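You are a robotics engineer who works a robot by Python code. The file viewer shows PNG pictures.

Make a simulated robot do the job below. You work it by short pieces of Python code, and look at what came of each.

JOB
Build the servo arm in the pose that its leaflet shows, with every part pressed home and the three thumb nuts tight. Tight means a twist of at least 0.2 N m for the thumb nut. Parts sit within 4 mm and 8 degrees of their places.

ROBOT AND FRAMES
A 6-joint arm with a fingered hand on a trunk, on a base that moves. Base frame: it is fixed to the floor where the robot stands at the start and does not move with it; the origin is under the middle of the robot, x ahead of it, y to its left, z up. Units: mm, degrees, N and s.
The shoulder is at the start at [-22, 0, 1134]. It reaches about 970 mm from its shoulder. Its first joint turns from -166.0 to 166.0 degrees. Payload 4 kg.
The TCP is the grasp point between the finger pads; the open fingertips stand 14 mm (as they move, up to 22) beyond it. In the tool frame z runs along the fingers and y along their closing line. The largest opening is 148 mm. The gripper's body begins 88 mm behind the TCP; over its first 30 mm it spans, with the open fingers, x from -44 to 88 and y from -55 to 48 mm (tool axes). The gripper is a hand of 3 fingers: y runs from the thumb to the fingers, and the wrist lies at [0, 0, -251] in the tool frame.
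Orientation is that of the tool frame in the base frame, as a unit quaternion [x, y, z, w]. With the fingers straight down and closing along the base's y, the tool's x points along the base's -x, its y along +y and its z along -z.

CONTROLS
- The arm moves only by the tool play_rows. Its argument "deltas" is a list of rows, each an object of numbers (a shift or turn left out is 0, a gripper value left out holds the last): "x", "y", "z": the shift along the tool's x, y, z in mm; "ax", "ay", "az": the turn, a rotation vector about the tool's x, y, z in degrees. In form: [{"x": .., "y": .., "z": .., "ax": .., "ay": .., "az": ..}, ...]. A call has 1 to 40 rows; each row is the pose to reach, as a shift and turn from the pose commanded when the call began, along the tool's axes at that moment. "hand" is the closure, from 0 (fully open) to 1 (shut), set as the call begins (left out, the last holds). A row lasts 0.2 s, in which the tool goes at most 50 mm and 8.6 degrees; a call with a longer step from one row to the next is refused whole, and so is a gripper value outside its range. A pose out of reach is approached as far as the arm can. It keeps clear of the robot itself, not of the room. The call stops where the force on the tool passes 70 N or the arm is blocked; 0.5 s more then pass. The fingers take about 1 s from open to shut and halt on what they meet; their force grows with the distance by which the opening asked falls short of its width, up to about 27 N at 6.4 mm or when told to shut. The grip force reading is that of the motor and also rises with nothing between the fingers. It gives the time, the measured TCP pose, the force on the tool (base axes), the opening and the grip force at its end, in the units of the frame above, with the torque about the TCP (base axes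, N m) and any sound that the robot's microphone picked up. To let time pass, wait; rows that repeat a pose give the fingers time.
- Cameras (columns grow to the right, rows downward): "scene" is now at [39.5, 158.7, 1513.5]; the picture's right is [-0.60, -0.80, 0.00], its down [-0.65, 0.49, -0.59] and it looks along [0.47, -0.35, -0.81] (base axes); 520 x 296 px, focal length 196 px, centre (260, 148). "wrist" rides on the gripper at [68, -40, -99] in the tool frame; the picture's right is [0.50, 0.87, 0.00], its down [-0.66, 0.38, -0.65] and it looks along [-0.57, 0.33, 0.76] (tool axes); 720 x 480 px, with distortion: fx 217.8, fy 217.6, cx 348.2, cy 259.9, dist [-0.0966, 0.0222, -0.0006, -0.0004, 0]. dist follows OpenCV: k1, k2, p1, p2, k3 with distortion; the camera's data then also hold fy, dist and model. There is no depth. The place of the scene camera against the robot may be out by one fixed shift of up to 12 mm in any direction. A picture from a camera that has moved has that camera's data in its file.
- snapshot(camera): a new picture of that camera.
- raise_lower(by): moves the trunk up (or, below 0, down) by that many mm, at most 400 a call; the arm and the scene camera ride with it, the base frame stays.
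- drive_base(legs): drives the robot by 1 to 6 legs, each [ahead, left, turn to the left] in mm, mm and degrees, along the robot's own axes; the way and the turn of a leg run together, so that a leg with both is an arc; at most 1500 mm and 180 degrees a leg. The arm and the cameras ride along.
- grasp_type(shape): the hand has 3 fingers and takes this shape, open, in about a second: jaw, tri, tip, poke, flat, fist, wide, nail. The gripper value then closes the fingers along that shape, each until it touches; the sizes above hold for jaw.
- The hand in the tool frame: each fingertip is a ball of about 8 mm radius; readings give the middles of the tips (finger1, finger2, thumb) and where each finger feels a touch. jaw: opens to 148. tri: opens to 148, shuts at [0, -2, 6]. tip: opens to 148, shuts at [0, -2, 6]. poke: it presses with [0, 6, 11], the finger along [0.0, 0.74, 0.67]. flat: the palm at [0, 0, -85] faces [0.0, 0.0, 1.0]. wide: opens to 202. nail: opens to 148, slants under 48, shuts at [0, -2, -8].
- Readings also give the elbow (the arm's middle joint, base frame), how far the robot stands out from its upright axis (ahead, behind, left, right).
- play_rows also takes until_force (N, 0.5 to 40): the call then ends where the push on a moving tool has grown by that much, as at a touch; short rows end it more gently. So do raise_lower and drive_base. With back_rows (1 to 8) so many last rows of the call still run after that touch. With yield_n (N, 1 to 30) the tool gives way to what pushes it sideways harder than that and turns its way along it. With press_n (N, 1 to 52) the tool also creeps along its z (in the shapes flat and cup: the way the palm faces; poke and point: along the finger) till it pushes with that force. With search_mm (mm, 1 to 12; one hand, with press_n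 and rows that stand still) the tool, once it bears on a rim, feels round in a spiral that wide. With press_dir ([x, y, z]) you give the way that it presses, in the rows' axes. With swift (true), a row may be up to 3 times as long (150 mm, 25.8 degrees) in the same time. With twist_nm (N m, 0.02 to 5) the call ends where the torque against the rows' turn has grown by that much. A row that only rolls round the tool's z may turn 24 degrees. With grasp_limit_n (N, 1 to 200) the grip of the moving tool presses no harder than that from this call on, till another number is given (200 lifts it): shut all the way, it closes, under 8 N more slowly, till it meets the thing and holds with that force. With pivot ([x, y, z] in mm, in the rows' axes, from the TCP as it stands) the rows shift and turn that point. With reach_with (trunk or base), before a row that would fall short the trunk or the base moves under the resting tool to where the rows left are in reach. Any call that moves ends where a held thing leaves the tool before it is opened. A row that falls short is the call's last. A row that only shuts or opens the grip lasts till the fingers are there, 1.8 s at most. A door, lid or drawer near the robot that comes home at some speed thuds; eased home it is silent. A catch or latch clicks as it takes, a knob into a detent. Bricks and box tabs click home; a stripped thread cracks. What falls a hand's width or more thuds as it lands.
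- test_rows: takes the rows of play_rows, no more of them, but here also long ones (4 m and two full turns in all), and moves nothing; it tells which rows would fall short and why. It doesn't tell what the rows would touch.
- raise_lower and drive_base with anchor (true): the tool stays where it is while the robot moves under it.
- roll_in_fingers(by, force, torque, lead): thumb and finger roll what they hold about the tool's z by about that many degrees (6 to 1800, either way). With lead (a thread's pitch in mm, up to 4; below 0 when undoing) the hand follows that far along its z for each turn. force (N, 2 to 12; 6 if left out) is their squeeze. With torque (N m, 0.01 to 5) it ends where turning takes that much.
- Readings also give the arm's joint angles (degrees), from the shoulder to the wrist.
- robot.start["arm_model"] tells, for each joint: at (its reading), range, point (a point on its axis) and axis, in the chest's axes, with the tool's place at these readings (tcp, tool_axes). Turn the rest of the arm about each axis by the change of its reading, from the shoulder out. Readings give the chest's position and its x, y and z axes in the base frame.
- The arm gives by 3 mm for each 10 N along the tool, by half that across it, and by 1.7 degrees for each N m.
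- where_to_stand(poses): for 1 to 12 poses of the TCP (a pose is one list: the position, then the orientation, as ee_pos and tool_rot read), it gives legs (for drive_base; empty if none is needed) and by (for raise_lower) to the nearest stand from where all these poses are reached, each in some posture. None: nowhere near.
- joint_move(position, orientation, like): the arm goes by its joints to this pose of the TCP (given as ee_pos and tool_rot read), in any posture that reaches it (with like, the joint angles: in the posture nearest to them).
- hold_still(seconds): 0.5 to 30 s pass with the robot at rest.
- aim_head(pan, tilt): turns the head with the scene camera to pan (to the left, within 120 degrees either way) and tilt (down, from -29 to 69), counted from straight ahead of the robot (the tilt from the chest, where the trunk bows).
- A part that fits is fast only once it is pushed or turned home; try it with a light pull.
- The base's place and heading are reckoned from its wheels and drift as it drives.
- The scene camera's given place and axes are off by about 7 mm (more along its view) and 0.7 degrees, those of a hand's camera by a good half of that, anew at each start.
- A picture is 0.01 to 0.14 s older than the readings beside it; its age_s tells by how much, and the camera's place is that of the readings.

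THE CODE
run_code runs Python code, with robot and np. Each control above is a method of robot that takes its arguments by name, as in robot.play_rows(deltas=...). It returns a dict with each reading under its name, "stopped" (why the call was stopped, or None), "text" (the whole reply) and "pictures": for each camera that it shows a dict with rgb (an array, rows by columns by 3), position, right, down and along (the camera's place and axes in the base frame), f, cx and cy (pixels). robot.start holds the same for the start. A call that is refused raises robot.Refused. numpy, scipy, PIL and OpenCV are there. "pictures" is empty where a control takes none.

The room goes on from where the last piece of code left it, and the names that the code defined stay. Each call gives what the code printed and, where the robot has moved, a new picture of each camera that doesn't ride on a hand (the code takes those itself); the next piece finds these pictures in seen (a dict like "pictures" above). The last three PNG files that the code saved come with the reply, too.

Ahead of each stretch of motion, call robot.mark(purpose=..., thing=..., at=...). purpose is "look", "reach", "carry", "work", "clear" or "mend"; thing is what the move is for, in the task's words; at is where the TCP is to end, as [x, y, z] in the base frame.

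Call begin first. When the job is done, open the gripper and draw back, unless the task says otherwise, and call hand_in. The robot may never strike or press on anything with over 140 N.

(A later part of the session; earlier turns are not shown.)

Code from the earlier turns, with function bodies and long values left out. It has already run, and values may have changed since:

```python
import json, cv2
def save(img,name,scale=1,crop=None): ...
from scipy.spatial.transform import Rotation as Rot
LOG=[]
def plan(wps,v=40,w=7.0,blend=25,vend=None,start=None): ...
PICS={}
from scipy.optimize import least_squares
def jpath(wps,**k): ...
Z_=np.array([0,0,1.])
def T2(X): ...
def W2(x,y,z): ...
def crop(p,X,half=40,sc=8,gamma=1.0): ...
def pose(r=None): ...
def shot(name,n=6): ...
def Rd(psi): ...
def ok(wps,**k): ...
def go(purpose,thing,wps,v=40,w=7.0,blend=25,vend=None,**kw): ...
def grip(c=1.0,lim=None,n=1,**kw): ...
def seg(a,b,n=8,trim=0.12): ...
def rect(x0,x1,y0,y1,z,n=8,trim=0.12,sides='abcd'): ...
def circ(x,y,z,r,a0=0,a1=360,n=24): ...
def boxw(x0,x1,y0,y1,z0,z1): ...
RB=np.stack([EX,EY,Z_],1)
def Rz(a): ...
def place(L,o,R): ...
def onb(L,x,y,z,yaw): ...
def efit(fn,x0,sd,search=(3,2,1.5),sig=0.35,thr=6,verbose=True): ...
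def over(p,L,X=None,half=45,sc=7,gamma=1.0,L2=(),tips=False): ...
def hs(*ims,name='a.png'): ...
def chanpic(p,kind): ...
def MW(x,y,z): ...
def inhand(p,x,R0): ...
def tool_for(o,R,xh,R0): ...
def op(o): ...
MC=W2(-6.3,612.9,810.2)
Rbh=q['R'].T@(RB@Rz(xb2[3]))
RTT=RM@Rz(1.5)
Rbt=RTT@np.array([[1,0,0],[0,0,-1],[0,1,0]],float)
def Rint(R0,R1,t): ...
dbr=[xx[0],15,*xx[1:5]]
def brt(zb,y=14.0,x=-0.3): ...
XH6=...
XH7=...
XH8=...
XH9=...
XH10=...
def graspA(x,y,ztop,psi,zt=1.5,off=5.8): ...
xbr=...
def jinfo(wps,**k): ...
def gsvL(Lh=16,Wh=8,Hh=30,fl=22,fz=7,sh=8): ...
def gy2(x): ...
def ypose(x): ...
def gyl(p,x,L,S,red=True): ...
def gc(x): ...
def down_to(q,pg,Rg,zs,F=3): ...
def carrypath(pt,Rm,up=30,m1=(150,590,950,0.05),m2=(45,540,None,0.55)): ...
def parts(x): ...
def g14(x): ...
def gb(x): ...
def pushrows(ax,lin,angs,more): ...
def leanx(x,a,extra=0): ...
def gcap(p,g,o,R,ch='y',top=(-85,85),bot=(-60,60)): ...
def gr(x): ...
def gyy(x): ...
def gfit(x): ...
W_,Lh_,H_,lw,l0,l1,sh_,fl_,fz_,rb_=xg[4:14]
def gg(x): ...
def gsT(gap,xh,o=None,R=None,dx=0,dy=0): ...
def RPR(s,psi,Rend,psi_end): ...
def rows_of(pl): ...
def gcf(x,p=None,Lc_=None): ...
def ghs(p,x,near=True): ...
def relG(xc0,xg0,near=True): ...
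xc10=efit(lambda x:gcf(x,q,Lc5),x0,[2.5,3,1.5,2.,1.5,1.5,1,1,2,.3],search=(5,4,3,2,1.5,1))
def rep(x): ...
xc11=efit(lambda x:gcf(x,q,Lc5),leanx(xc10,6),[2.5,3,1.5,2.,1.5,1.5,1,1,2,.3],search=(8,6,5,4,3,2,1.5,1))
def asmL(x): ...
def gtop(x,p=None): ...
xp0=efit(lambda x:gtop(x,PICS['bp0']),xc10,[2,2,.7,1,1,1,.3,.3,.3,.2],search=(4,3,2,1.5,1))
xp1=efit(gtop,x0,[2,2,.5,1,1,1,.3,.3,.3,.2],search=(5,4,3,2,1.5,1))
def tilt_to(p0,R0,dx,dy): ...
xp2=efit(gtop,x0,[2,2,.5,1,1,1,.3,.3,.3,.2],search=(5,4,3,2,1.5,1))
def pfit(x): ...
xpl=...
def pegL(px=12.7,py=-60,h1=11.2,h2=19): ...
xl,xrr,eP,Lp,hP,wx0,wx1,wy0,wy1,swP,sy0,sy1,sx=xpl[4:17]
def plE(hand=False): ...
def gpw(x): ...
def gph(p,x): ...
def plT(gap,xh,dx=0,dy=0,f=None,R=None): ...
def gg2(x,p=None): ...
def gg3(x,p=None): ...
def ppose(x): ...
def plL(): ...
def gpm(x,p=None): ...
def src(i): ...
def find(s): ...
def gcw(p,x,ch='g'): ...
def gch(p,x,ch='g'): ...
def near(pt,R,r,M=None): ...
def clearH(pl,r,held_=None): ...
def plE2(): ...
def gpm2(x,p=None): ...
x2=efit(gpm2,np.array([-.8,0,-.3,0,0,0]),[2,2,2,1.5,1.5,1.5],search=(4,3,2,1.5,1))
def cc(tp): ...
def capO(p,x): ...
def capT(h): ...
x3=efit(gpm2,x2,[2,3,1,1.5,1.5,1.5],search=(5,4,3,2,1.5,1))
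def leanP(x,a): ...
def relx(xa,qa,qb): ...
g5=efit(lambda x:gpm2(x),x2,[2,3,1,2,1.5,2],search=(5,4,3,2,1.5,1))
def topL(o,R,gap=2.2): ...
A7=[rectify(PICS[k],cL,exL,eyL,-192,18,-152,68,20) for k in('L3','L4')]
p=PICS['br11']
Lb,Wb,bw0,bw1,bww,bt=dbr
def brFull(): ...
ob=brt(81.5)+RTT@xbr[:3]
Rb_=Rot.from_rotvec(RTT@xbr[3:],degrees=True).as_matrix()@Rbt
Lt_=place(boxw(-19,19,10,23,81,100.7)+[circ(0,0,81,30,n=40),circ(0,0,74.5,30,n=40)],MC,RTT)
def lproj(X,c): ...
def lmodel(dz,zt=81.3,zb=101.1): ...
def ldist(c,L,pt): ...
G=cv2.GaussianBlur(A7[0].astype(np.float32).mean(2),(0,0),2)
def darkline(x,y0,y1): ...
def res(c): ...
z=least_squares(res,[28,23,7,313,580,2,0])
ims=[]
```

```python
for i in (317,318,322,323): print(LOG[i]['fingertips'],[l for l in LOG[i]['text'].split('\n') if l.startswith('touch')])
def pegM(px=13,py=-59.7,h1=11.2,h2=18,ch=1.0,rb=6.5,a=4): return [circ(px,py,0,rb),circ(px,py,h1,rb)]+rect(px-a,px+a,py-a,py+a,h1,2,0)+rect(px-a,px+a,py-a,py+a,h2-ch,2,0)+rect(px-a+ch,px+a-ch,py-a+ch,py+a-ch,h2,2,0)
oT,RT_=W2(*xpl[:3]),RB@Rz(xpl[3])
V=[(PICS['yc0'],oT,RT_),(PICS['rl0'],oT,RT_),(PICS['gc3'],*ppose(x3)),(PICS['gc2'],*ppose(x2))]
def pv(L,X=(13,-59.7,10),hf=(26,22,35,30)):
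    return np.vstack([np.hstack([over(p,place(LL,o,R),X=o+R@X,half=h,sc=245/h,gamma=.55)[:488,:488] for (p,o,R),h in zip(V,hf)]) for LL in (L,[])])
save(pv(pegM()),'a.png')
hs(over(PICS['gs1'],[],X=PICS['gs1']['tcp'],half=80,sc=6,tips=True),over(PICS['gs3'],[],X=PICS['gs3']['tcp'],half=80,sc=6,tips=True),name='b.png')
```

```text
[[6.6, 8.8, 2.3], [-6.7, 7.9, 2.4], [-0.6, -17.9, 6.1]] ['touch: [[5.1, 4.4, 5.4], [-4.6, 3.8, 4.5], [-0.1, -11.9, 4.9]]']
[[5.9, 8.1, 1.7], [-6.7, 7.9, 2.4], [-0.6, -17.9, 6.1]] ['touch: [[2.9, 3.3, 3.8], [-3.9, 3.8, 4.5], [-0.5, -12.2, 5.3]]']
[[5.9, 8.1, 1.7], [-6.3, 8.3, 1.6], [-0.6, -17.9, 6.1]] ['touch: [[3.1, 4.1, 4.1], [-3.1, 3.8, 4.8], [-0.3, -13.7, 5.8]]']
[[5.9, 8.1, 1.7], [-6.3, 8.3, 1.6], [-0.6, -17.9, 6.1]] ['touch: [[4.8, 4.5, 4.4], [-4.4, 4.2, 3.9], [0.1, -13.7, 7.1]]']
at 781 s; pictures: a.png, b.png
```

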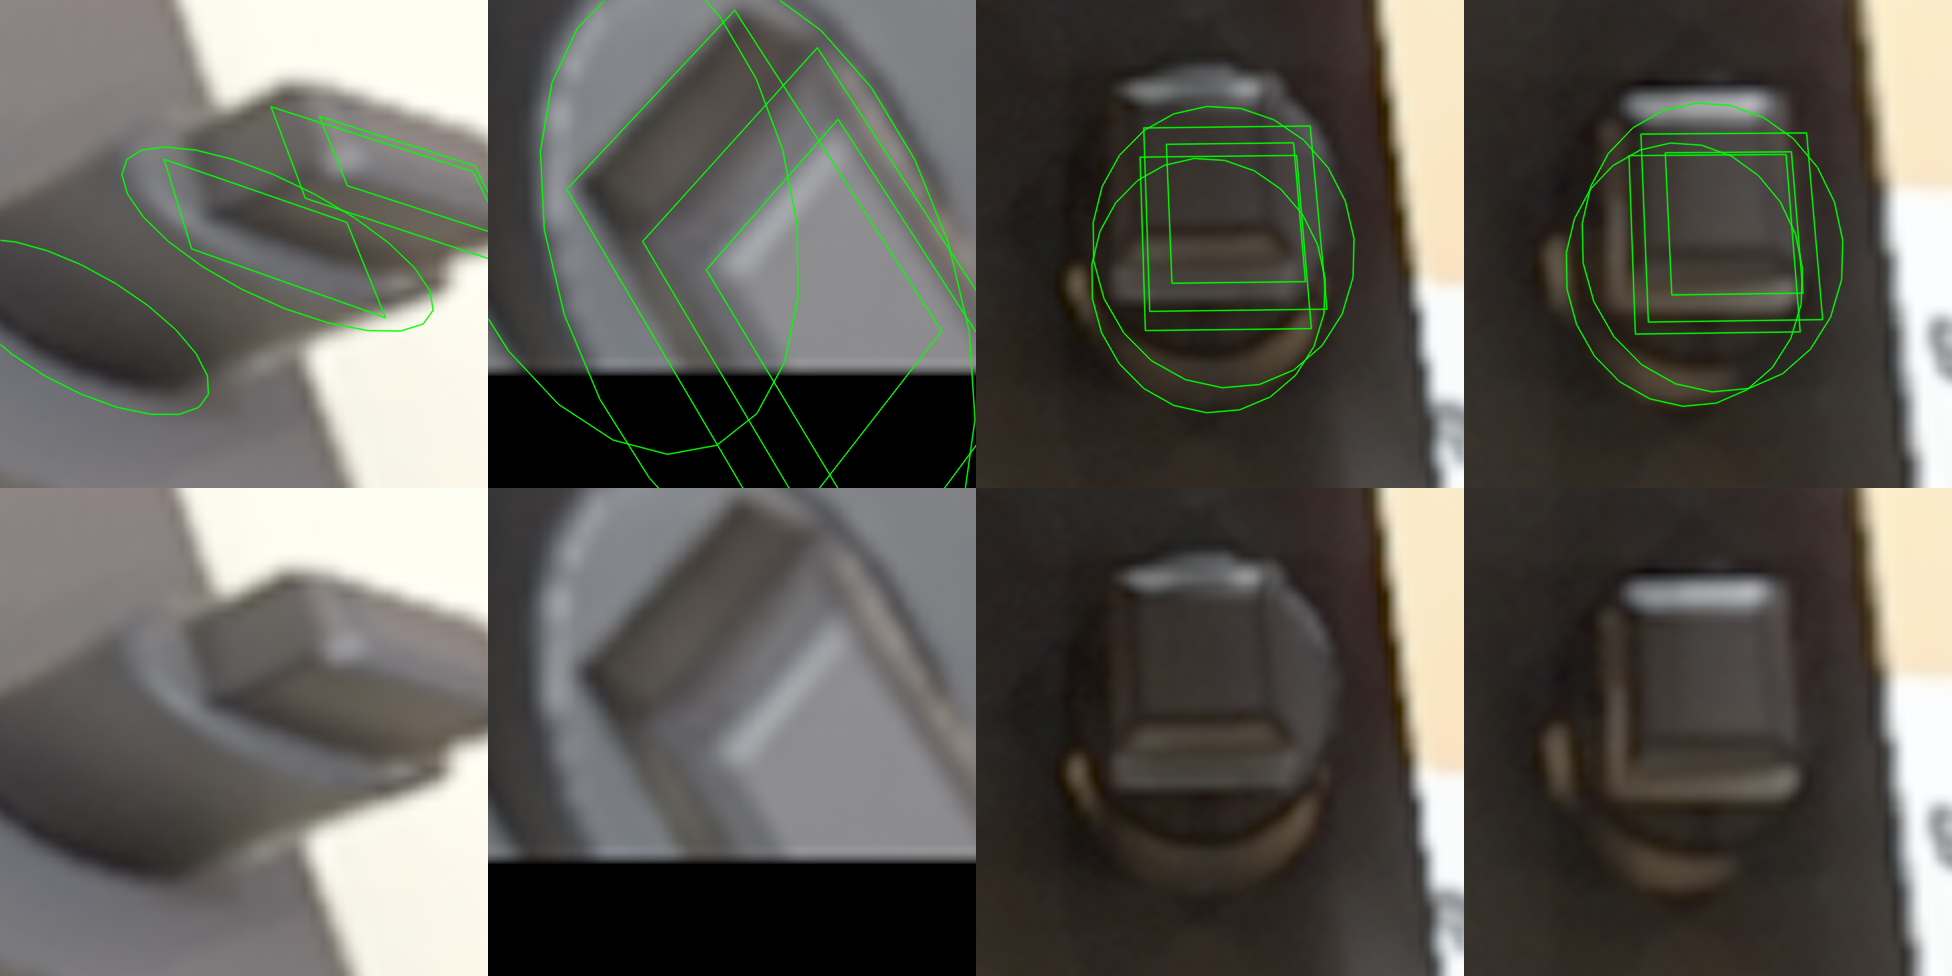

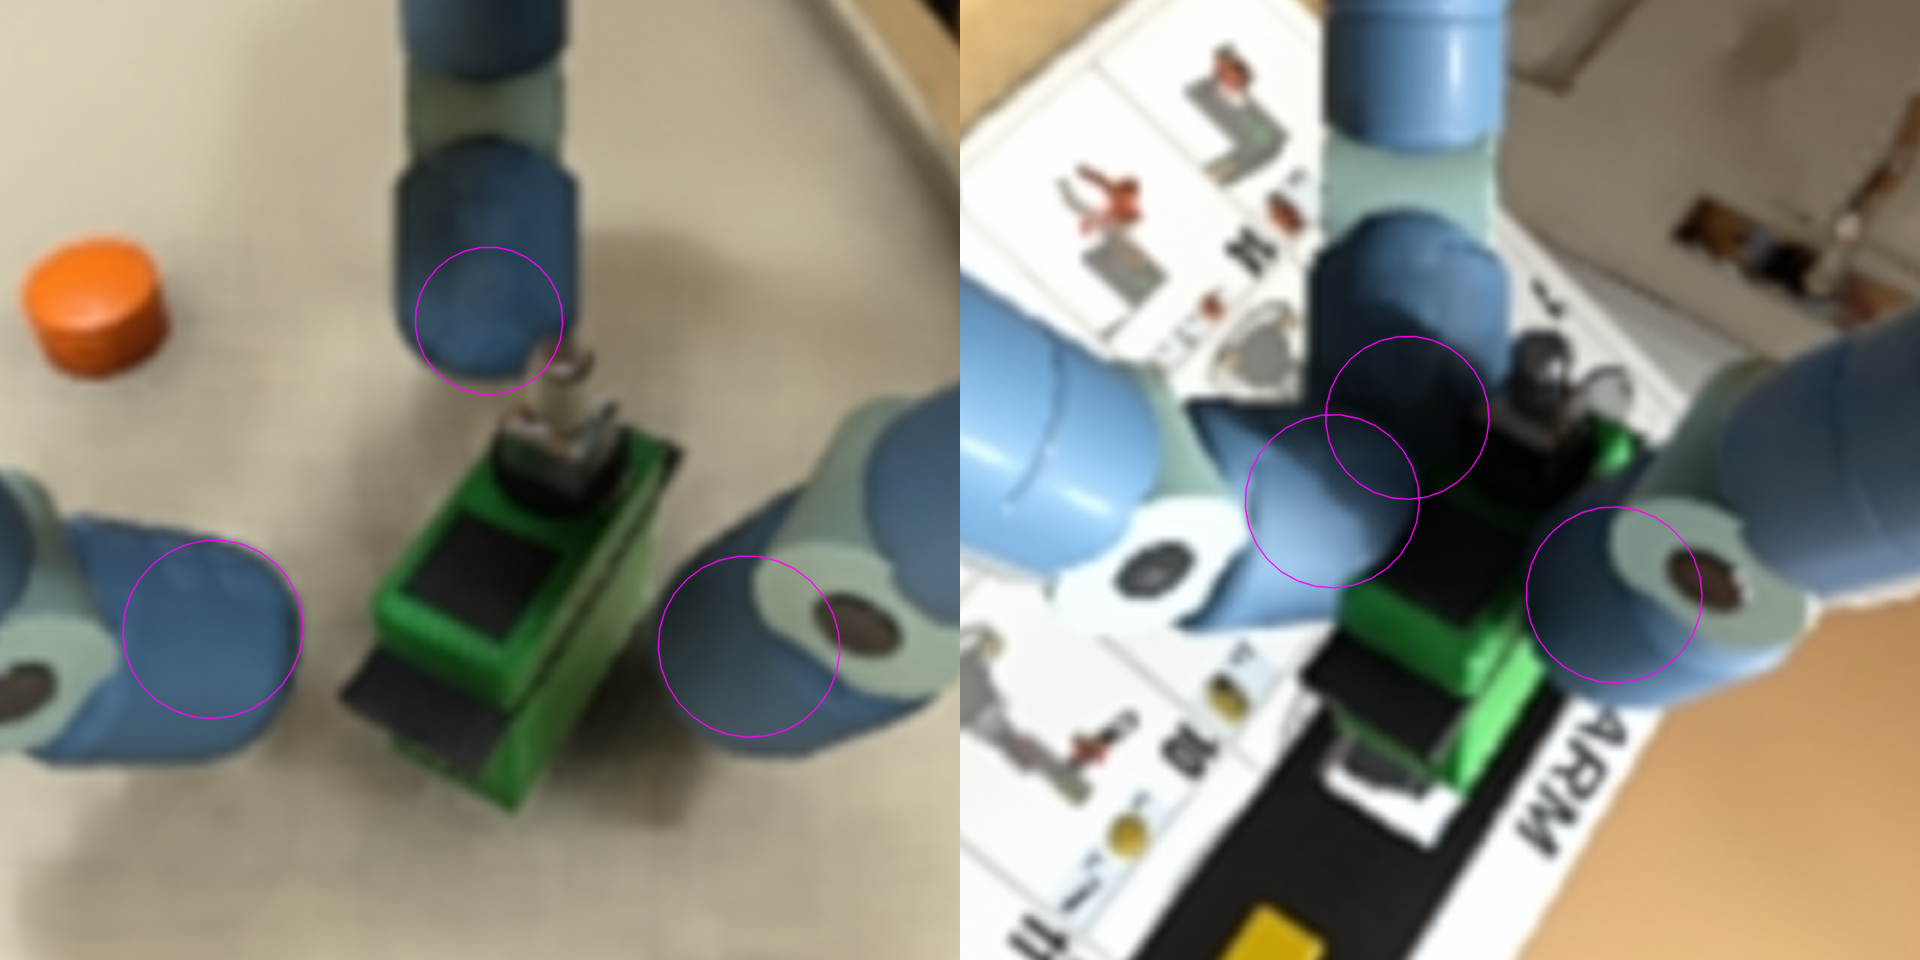

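```python
PO=[PICS[k] for k in('n2a','n2b','tray1')]
def ofit(x):
    out=[]
    for i,p in enumerate(PO):
        d=np.zeros(3) if i==0 else x[4+3*(i-1):7+3*(i-1)]
        o=W2(*x[:3])+d;R=RB@Rz(x[3])
        if i==0: L=rect(-lw,lw,l0,l1,.3,6,.15)+[seg((-W_,-13,-.4),(-W_,12,-.4),8,0),seg((-5,Lh_,-.4),(5,Lh_,-.4),5,0)]
        elif i==1: L=rect(-lw,lw,l0,l1,.3,6,.15,'c')+[seg((-W_,0,-.4),(-W_,12,-.4),6,0),seg((-5,Lh_,-.4),(5,Lh_,-.4),5,0)]
        else: L=rect(-lw,lw,l0,l1,.3,4,.2)+[seg((W_,-13,-.4),(W_,3,-.4),6,0),seg((-5,-Lh_,-.4),(5,-Lh_,-.4),5,0)]
        out.append((chanpic(p,'o'),place(L,o,R)))
    return out
xo=efit(ofit,[574,679,835,30]+[0]*6,[3,3,1,3]+[.4]*3+[1]*3,search=(4,3,2,1.5,1))
hs(*[over(p,onb(gsvL(15,7.5,30,21,8,6.8)+rect(-lw,lw,l0,l1,.3,2,0),*xo[:4]),half=h,sc=300/h) for p,h in zip(PO,(70,90,25))])
psiO=xo[3]-180; RgO=Rd(psiO); pO=graspA(xo[0],xo[1],835.1,psiO,zt=1.8,off=4.3)
p0,R0=pose()
wps=[(p0+Z_*48,R0),(W2(80,610,1105),Rint(R0,RgO,0.15)),(pO+W2(-40,-8,85),RgO),(pO+[0,0,34],RgO)]
kw=dict(blend=30,v=45)
jinfo(wps,**kw); print(clearH(plan(wps,**kw),82),clearH(plan(wps,**kw),27), ok(wps,**kw))
```

```text
fit [574.73 679.31 835.18  31.83   0.05   0.42   0.15   1.4   -0.32   0.15] +- [0.16 0.17 0.56 0.39 0.18 0.19 0.36 0.23 0.62 0.86] n 40 / 81 rms px 0.15
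rows 20 minJ5 44.0 steps [6. 5. 6. 1. 3. 9.] J6 25.0 145.0 end [30. 44. 86.  5. 44. 25.  0.]
[ 35  50  39  30  30  21  18  46  77 114 155 196 238 262 289 318 350 377 392 398] [  5  26  28  21  20  33  65  89 122 160 201 221 239 262 289 318 350 377 392 398] True
at 781 s; pictures: scene, a.png
```

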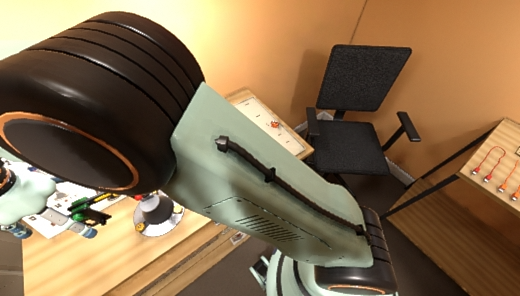

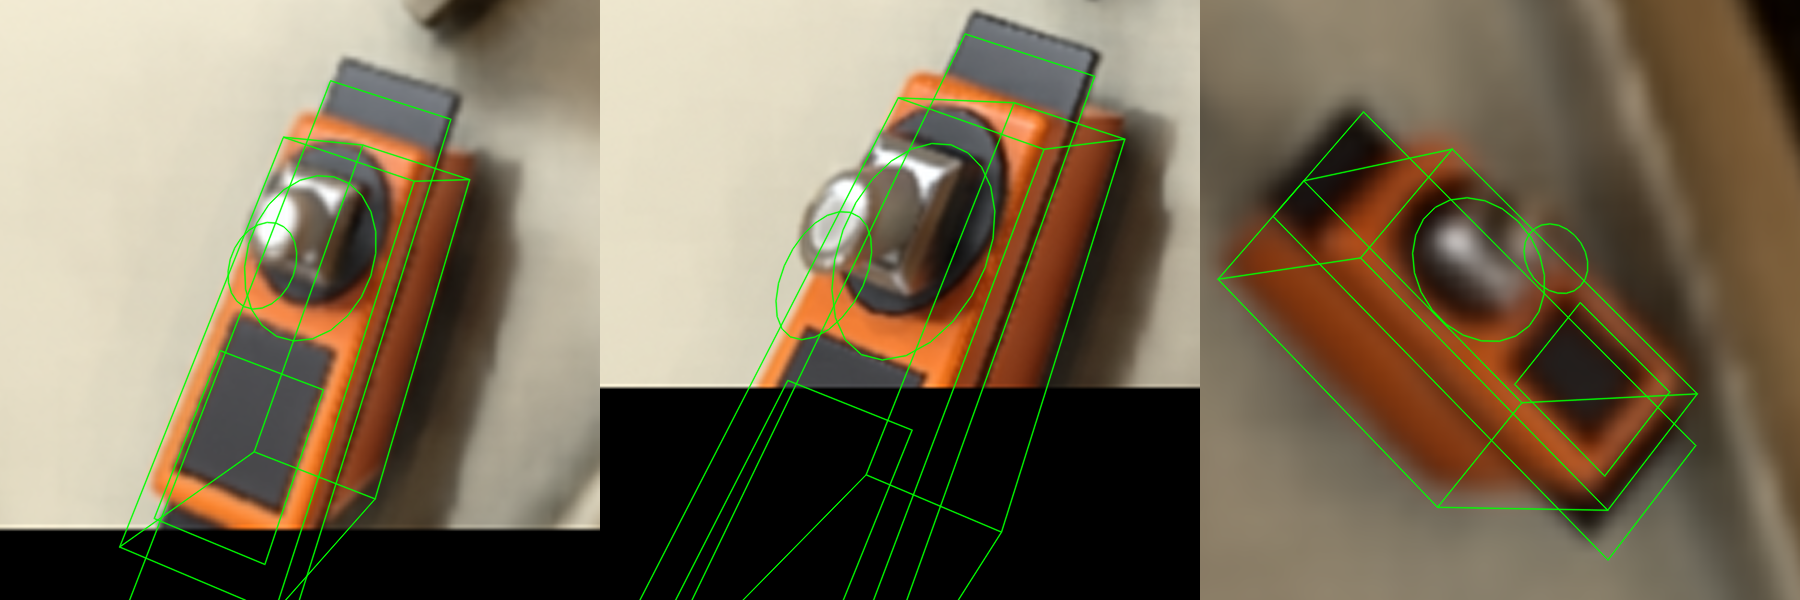

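```python
xo=efit(ofit,[573.1,681.9,835,31.8]+[0]*6,[3,3,1,3]+[.4]*3+[1]*3,search=(3,2,1.5,1))
psiO=xo[3]-180; RgO=Rd(psiO); pO=graspA(xo[0],xo[1],835.1,psiO,zt=1.8,off=4.3)
wps=[(p0+Z_*56,R0),(W2(80,610,1112),Rint(R0,RgO,0.15)),(pO+W2(-40,-8,85),RgO),(pO+[0,0,34],RgO)]
print(clearH(plan(wps,**kw),82)[:8],[ (T2(a)-T2(p0)).round() for a,b in plan(wps,**kw)[:3]])
r=go('reach','orange servo',wps,hand=op(38),grasp_limit_n=15,**kw)
q=shot('os0')
def go_(x):
    o=W2(*x[:3]);R=RB@Rz(x[3]); return [(chanpic(q,'o'),place(rect(-lw,lw,l0,l1,.3,6,.15,'abd')+[seg((W_,-13,-.4),(W_,2,-.4),6,0),seg((-5,-Lh_,-.4),(5,-Lh_,-.4),5,0),seg((-W_,-12,-H_),(-W_,10,-H_),8,0)],o,R))]
xo1=efit(go_,xo[:4],[2,2,.7,1],search=(3,2,1.5,1))
hs(over(q,go_(xo1)[0][1],half=55,sc=8),over(q,onb(gsvL(15,7.5,28,21,8,6.8),*xo1),half=55,sc=8))
```

```text
fit [573.49 682.19 836.28  31.31  -0.23   0.07   0.35   0.12  -0.02   0.1 ] +- [0.05 0.09 0.24 0.23 0.1  0.11 0.26 0.23 0.54 0.85] n 63 / 81 rms px 0.16
[35 51 46 38 37 29 23 41] [array([ 0., -0., 18.]), array([ 6.,  0., 47.]), array([41.,  3., 56.])]
t 785.2 bench [577.94 684.05 870.82] off [ 0.78 -0.38 -0.08] [-0.01  0.18 -0.29] F [0.17 0.22 0.2 ] T [0.01 0.02 0.02] open 38.6 gf 0.0
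    fingertips: [[22.9, 12.2, 6.2], [-23.2, 14.7, 5.7], [-0.3, -27.5, 5.7]]
    joint angles: [29.4, 44.2, 0.0, 85.2, 5.2, 44.5, 25.9]
fit [573.89 683.07 836.17  31.08] +- [0.3  0.25 0.59 0.5 ] n 26 / 37 rms px 0.16
at 785 s; pictures: scene, a.png
```

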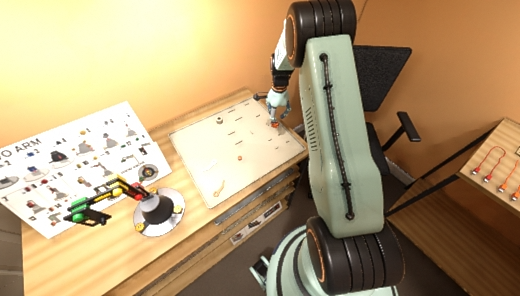

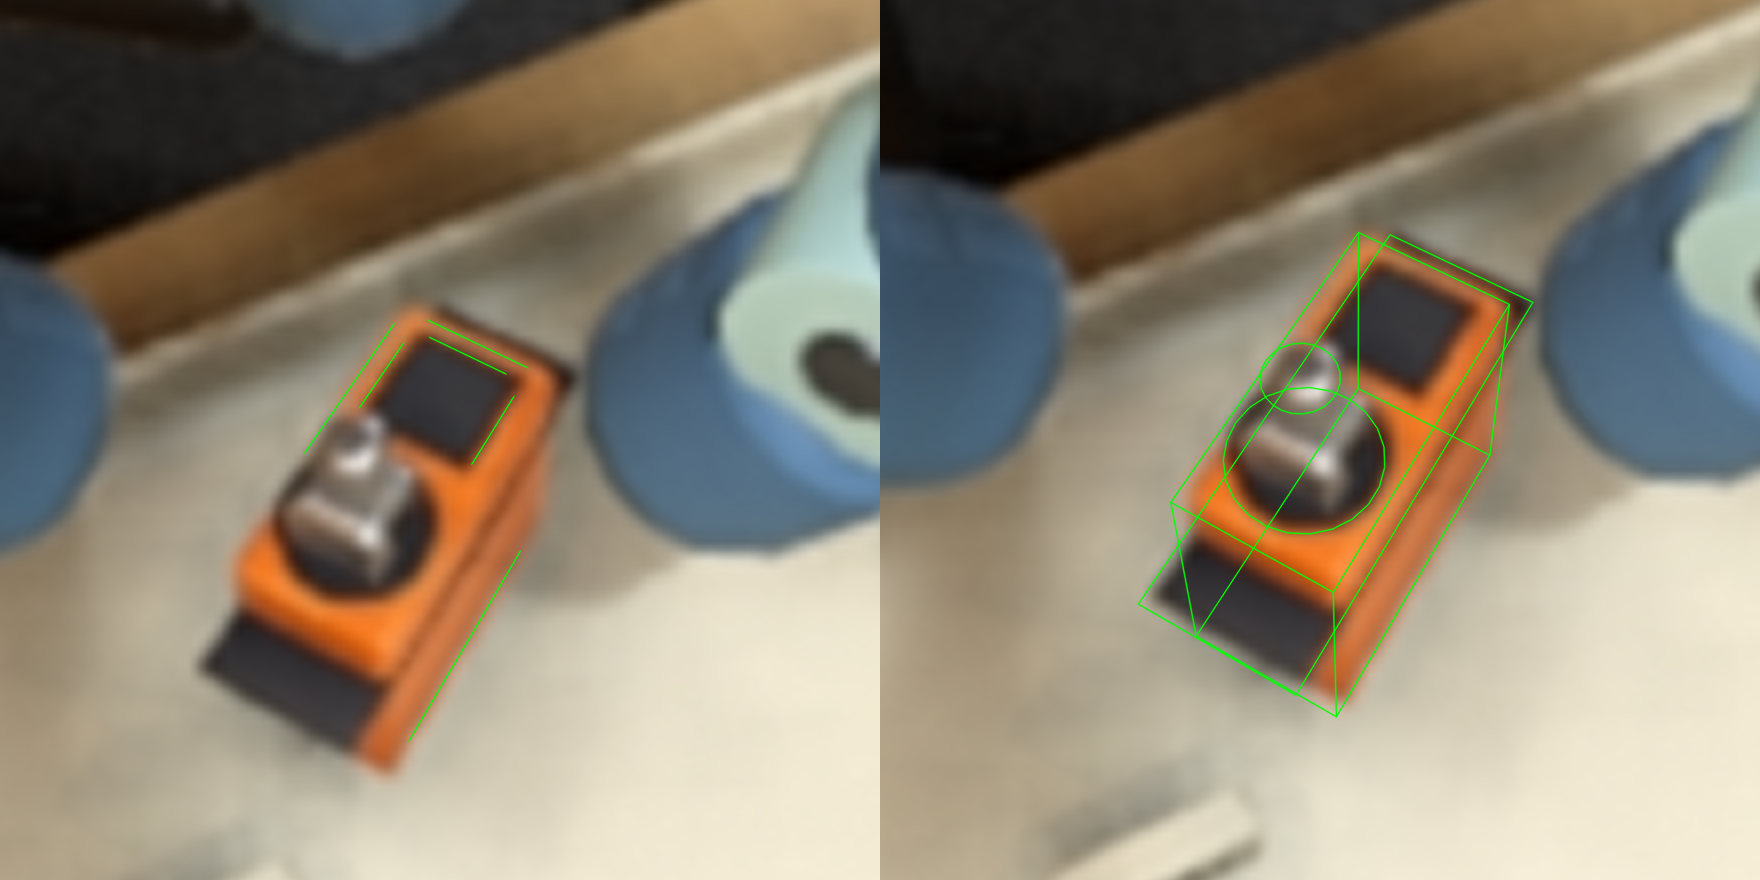

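```python
print(W_,Lh_,H_,lw,l0,l1,sh_,fl_,fz_,rb_)
def osE(far=True):
    L=[seg((-W_,-12,-H_),(-W_,12,-H_),10,0),seg((-6,Lh_,-fz_+.3),(6,Lh_,-fz_+.3),6,0),circ(0,sh_,.3,rb_,60,200,10),seg((-4,l0,.3),(4,l0,.3),6,0),seg((-lw,l0+1.5,.3),(-lw,l1-1.5,.3),6,0)]
    if far: L+=[seg((W_,-13,-.4),(W_,0,-.4),6,0),seg((-5,-Lh_,-.4),(5,-Lh_,-.4),5,0),seg((lw,l0+1.5,.3),(lw,l1-3,.3),5,0)]
    return L,[seg((-2,fl_,-fz_-1.5),(6,fl_,-fz_-1.5),5,0),seg((W_-.4,Lh_+2.5,-fz_),(W_-.4,fl_-1,-fz_),3,0)]
def go_(x):
    o=W2(*x[:3]);R=RB@Rz(x[3]); L,F=osE(); return [(chanpic(q,'o'),place(L,o,R)),(q,place(F,o,R))]
xo1=efit(go_,[574,682.5,835.3,31],[2,2,1,1],search=(3,2,1.5,1))
a_=over(q,sum([l for _,l in go_(xo1)],[]),half=55,sc=8)
psiO=xo1[3]-180; RgO=Rd(psiO); pO=graspA(xo1[0],xo1[1],xo1[2],psiO,zt=2.0,off=4.3); print(T2(pO))
z_=pO[2]
r=down_to(q,pO,RgO,[z_+d for d in (29,22,15,9,4.5,1.5,0)],F=2.5)
q=shot('os1')
xo2=efit(go_,xo1,[2,2,1,1],search=(3,2,1.5,1))
R_so=q['R'].T@RB@Rz(xo2[3]); print('in tool',q['R'].T@(W2(*xo2[:3])-q['tcp']),R_so.round(2))
hs(a_,over(q,sum([l for _,l in go_(xo2)],[]),half=65,sc=7))
```

```text
7.378103040286477 14.813059790852073 28.063824297325045 5.425693235191188 -12.912064042666147 -2.117071105593028 6.793584114850393 20.846691735008733 8.073719094215798 6.781411730726174
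fit [574.94 681.77 835.12  31.17] +- [0.19 0.1  0.44 0.27] n 53 / 62 rms px 0.18
[578.62 683.99 837.12]
t 787.2 bench [577.21 683.9  836.95] off [-0.27 -0.42 -0.4 ] [0.01 0.31 0.02] F [ 1.28  0.27 -1.3 ] T [-0.01  0.01 -0.01] open 38.6 gf 0.1
    fingertips: [[22.9, 12.2, 6.2], [-23.2, 14.7, 5.7], [-0.3, -27.5, 5.7]]
    joint angles: [29.1, 47.8, 0.0, 84.8, 5.5, 41.3, 25.3]
fit [573.87 680.99 835.88  30.84] +- [0.17 0.1  0.3  0.24] n 52 / 62 rms px 0.19
in tool [-0.46 -4.81  0.99] [[-0.01  1.    0.  ]
 [ 1.    0.01 -0.  ]
 [-0.    0.   -1.  ]]
at 787 s; pictures: scene, a.png
```

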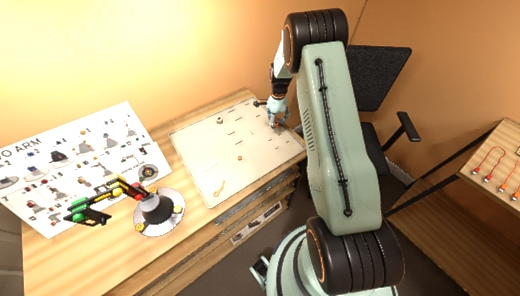

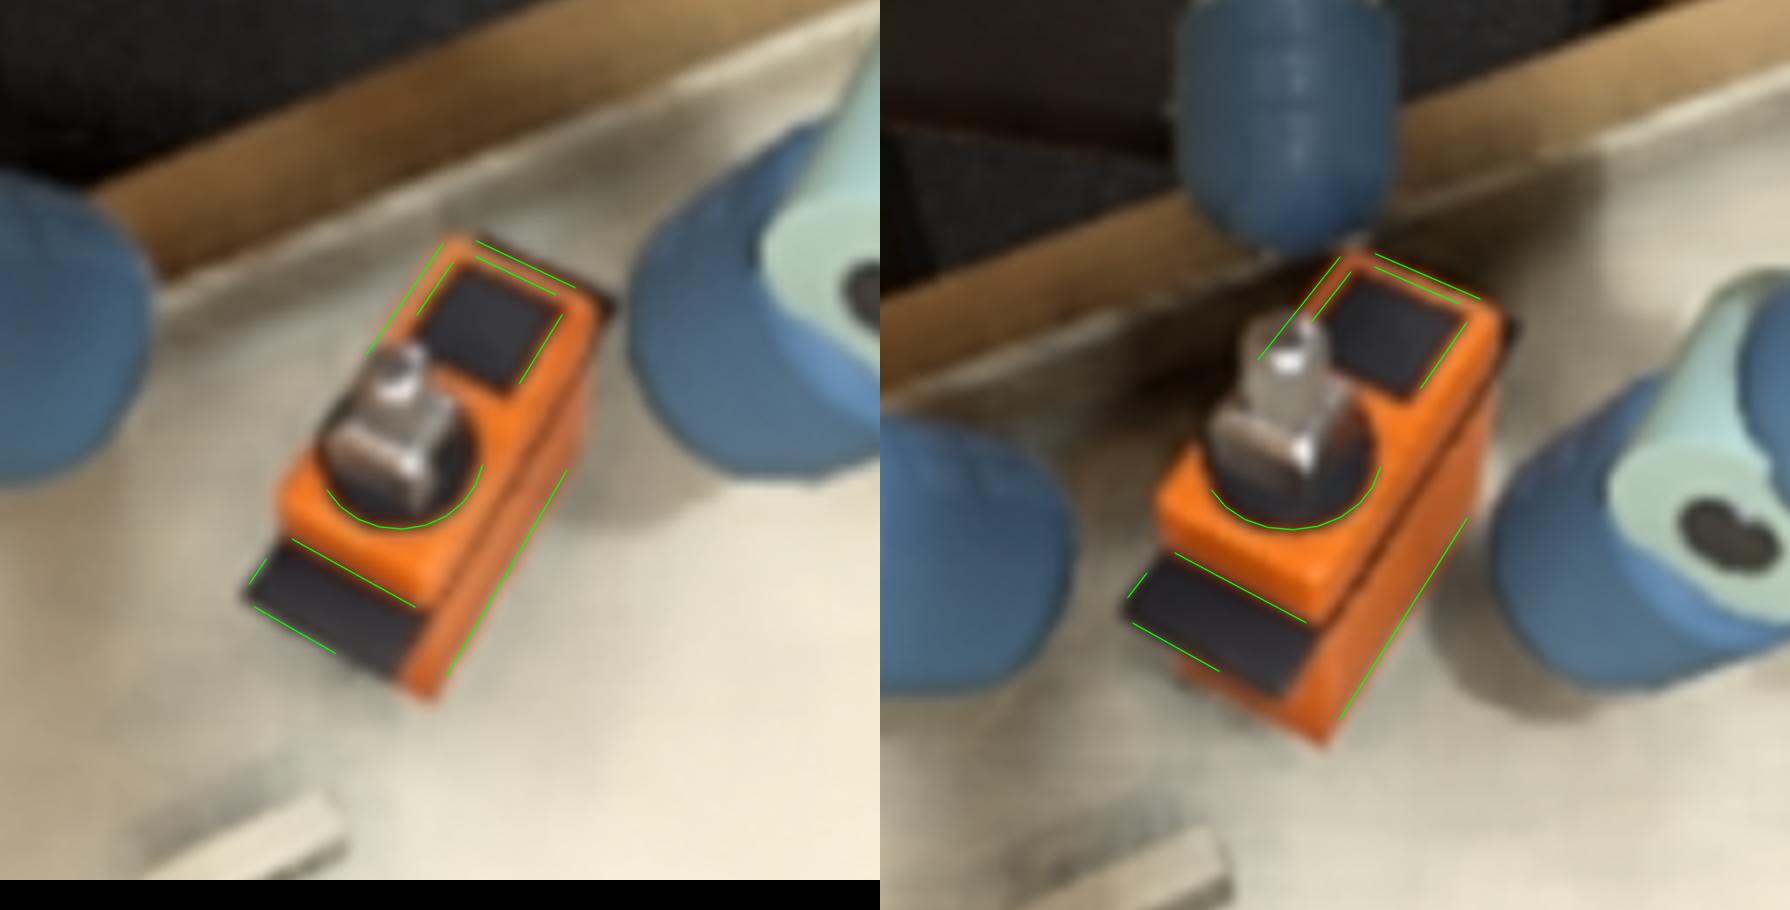

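```python
r=grip(1.0,lim=15,n=1)
q=shot('os2')
R_so=np.array([[0,1,0],[1,0,0],[0,0,-1.]])
def osH():
    L=[seg((-W_,3,-H_),(-W_,13,-H_),7,0),seg((-6,Lh_,-fz_+.3),(5,Lh_,-fz_+.3),6,0),circ(0,sh_,.3,rb_,70,190,9),seg((-4,l0,.3),(3,l0,.3),5,0),seg((-6.5,Lh_,-H_),(-1,Lh_,-H_),5,0)]
    return L,[seg((-2,fl_,-fz_-1.5),(6,fl_,-fz_-1.5),5,0),seg((W_-.4,Lh_+3,-fz_),(W_-.4,fl_-1,-fz_),3,0)]
def oh(p,x):
    o,R=inhand(p,x,R_so); L,F=osH(); return [(chanpic(p,'o'),place(L,o,R)),(p,place(F,o,R))]
xO1=efit(lambda x:oh(PICS['os1'],x),[-.8,-4.6,1.5,0,0,0],[2,2,.3,3,3,3],search=(3,2,1.5,1))
xO2=efit(lambda x:oh(q,x),[-.8,-4.6,1.5,0,0,0],[2,2,.3,3,3,3],search=(3,2,1.5,1))
hs(over(PICS['os1'],sum([l for _,l in oh(PICS['os1'],xO1)],[]),half=55,sc=8),over(q,sum([l for _,l in oh(q,xO2)],[]),half=55,sc=8,gamma=.8))
```

```text
t 788.9 bench [577.16 683.85 836.98] off [-0.32 -0.46 -0.37] [0.02 0.31 0.02] F [ 0.88  0.22 -0.7 ] T [-0.01  0.01 -0.01] open 19.0 gf 15.3
    mean force: [0.0, -0.06, 0.26]
    fingertips: [[7.1, 7.2, 2.2], [-5.9, 7.3, 3.5], [-0.3, -18.3, 5.4]]
    touch: [[5.7, 3.5, 4.4], [-5.3, 3.0, 4.9], [-0.3, -13.1, 4.4]]
    joint angles: [29.1, 47.8, 0.0, 84.8, 5.5, 41.3, 25.3]
fit [-0.73 -4.46  1.77  0.37  0.44  0.64] +- [0.14 0.16 0.28 0.29 0.34 0.58] n 39 / 40 rms px 0.23
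fit [-0.17 -5.32  1.49 -3.31  0.91 -0.28] +- [0.13 0.15 0.23 0.28 0.33 0.58] n 39 / 40 rms px 0.21
at 789 s; pictures: scene, a.png
```

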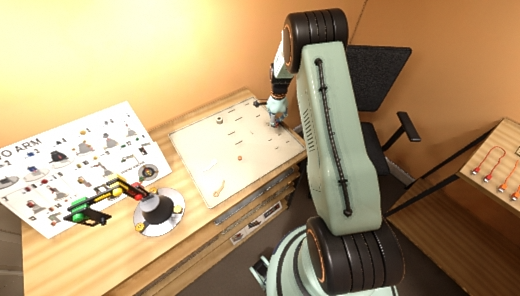

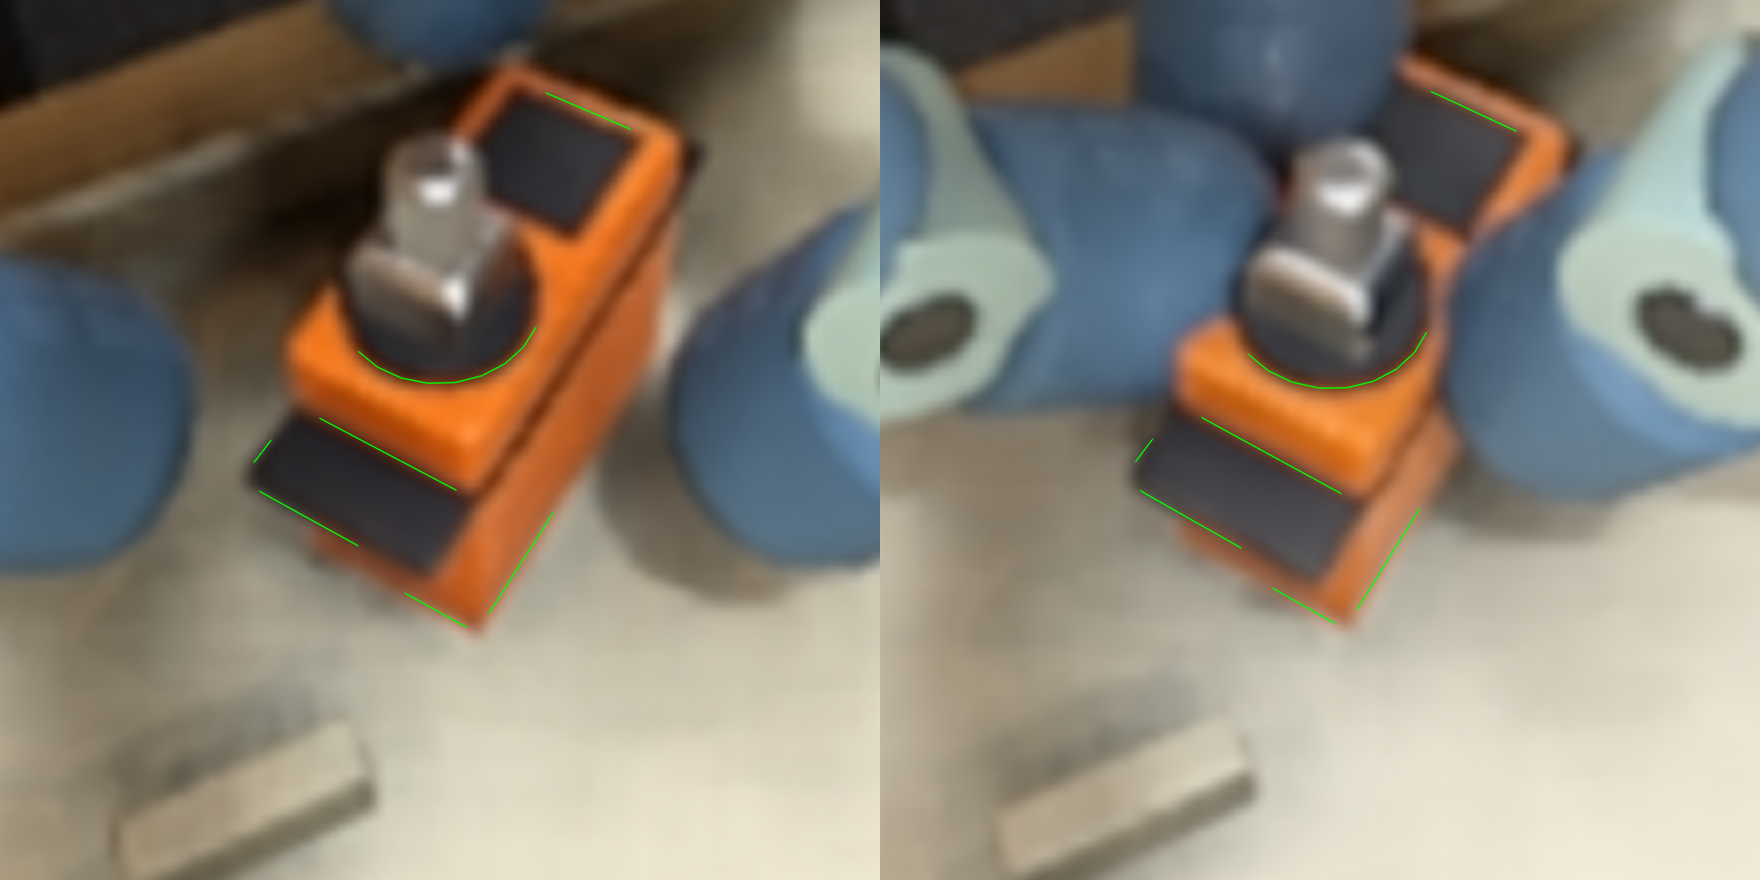

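```python
bias=np.array([0,0,0,.37,.44,.64])
xOp=xO2-bias; xOp[3]=-4.0
xR=(x2+g5)/2; xR[5]=1.5; xR[1]=-2.0
oP,RP=ppose(xR); print(RTT.T@(oP-MC),Rot.from_matrix(RTT.T@RP).as_euler('xyz',degrees=True))
wc=np.array([(wx0+wx1)/2,(wy0+wy1)/2,0]); print(wc,wx1-wx0,wy1-wy0)
def osT(gap,xh,o,R,d=(0,0)): return tool_for(o+R@(wc+[d[0],d[1],10+gap]),R@Rz(180),xh,R_so)
pt,Rt=osT(34,xOp,oP,RP); print(T2(pt))
SPo=np.vstack(gsvL(15,7.5,32,21,8,6.8))[::2]
p0,R0=pose()
wps=[(p0+[0,0,48],Rd(psiO+3)),(W2(330,630,940),RPR(0.0,-112,Rt,0)),(W2(150,570,965),RPR(0.03,-75,Rt,0)),(W2(20,515,990),RPR(0.45,-38,Rt,0)),(pt+W2(22,-36,0),RPR(0.92,-6,Rt,0)),(pt-Rt[:,2]*14,Rt),(pt,Rt)]
kw=dict(blend=25,v=42,w=7)
jinfo(wps,**kw); print(jpath(wps,**kw)[:,2].max(),clearH(plan(wps,**kw),15,(xOp,R_so,SPo)),ok(wps,**kw))
```

```text
[-100.37  -42.31  237.07] [94.21 -3.8  -0.82]
[-12.19 -52.7    0.  ] 15.88144588938175 30.589824370337112
[-128.04  540.21  990.27]
rows 32 minJ5 28.0 steps [ 6.  5.  6. 14.  7. 13.] J6 12.0 88.0 end [ -74.   58.  104. -100.   99.   70.    0.]
135.6453935431616 [394 391 360 329 301 277 257 229 196 167 143 119 103  86  73  60  52  53  58  56  50  49  52  57  53  40  27  23  23  14  14  13] True
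at 789 s; pictures: scene
```

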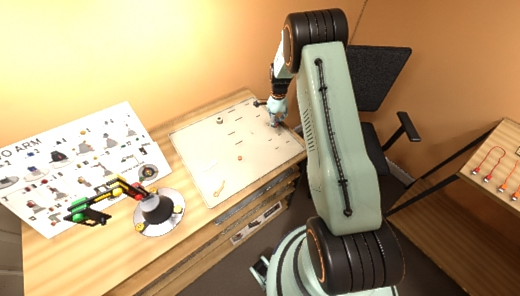

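```python
r=go('carry','orange servo',wps,**kw)
q=shot('os3')
xO3=efit(lambda x:oh(q,x),xO2,[2,2,.5,3,3,3],search=(4,3,2,1.5,1))
save(q['rgb'][::-1,::-1].copy(),'b.png',2)
hs(over(q,sum([l for _,l in oh(q,xO3)],[]),half=55,sc=8,gamma=.7),over(q,place(plL(),oP,RP),X=oP+RP@[0,-40,0],half=100,sc=5,gamma=.7))
```

```text
t 795.8 bench [-128.53  540.25  990.08] off [-0.49  0.04 -0.19] [ 0.13 -0.02  0.21] F [-0.13  0.19 -1.1 ] T [ 0.01  0.   -0.05] open 19.4 gf 15.0
    fingertips: [[7.9, 5.1, 2.8], [-5.9, 4.8, 2.8], [0.1, -20.0, 5.1]]
    touch: [[6.9, 0.1, 5.3], [-5.7, -0.4, 4.4], [-0.1, -14.2, 4.5]]
    joint angles: [-73.7, 57.8, 0.0, 104.0, -100.3, 99.3, 70.3]
fit [ 0.05 -5.98  2.39 -9.53 -3.62 -8.02] +- [0.2  0.19 0.34 0.35 0.3  0.7 ] n 32 / 40 rms px 0.23
at 796 s; pictures: scene, b.png, a.png
```

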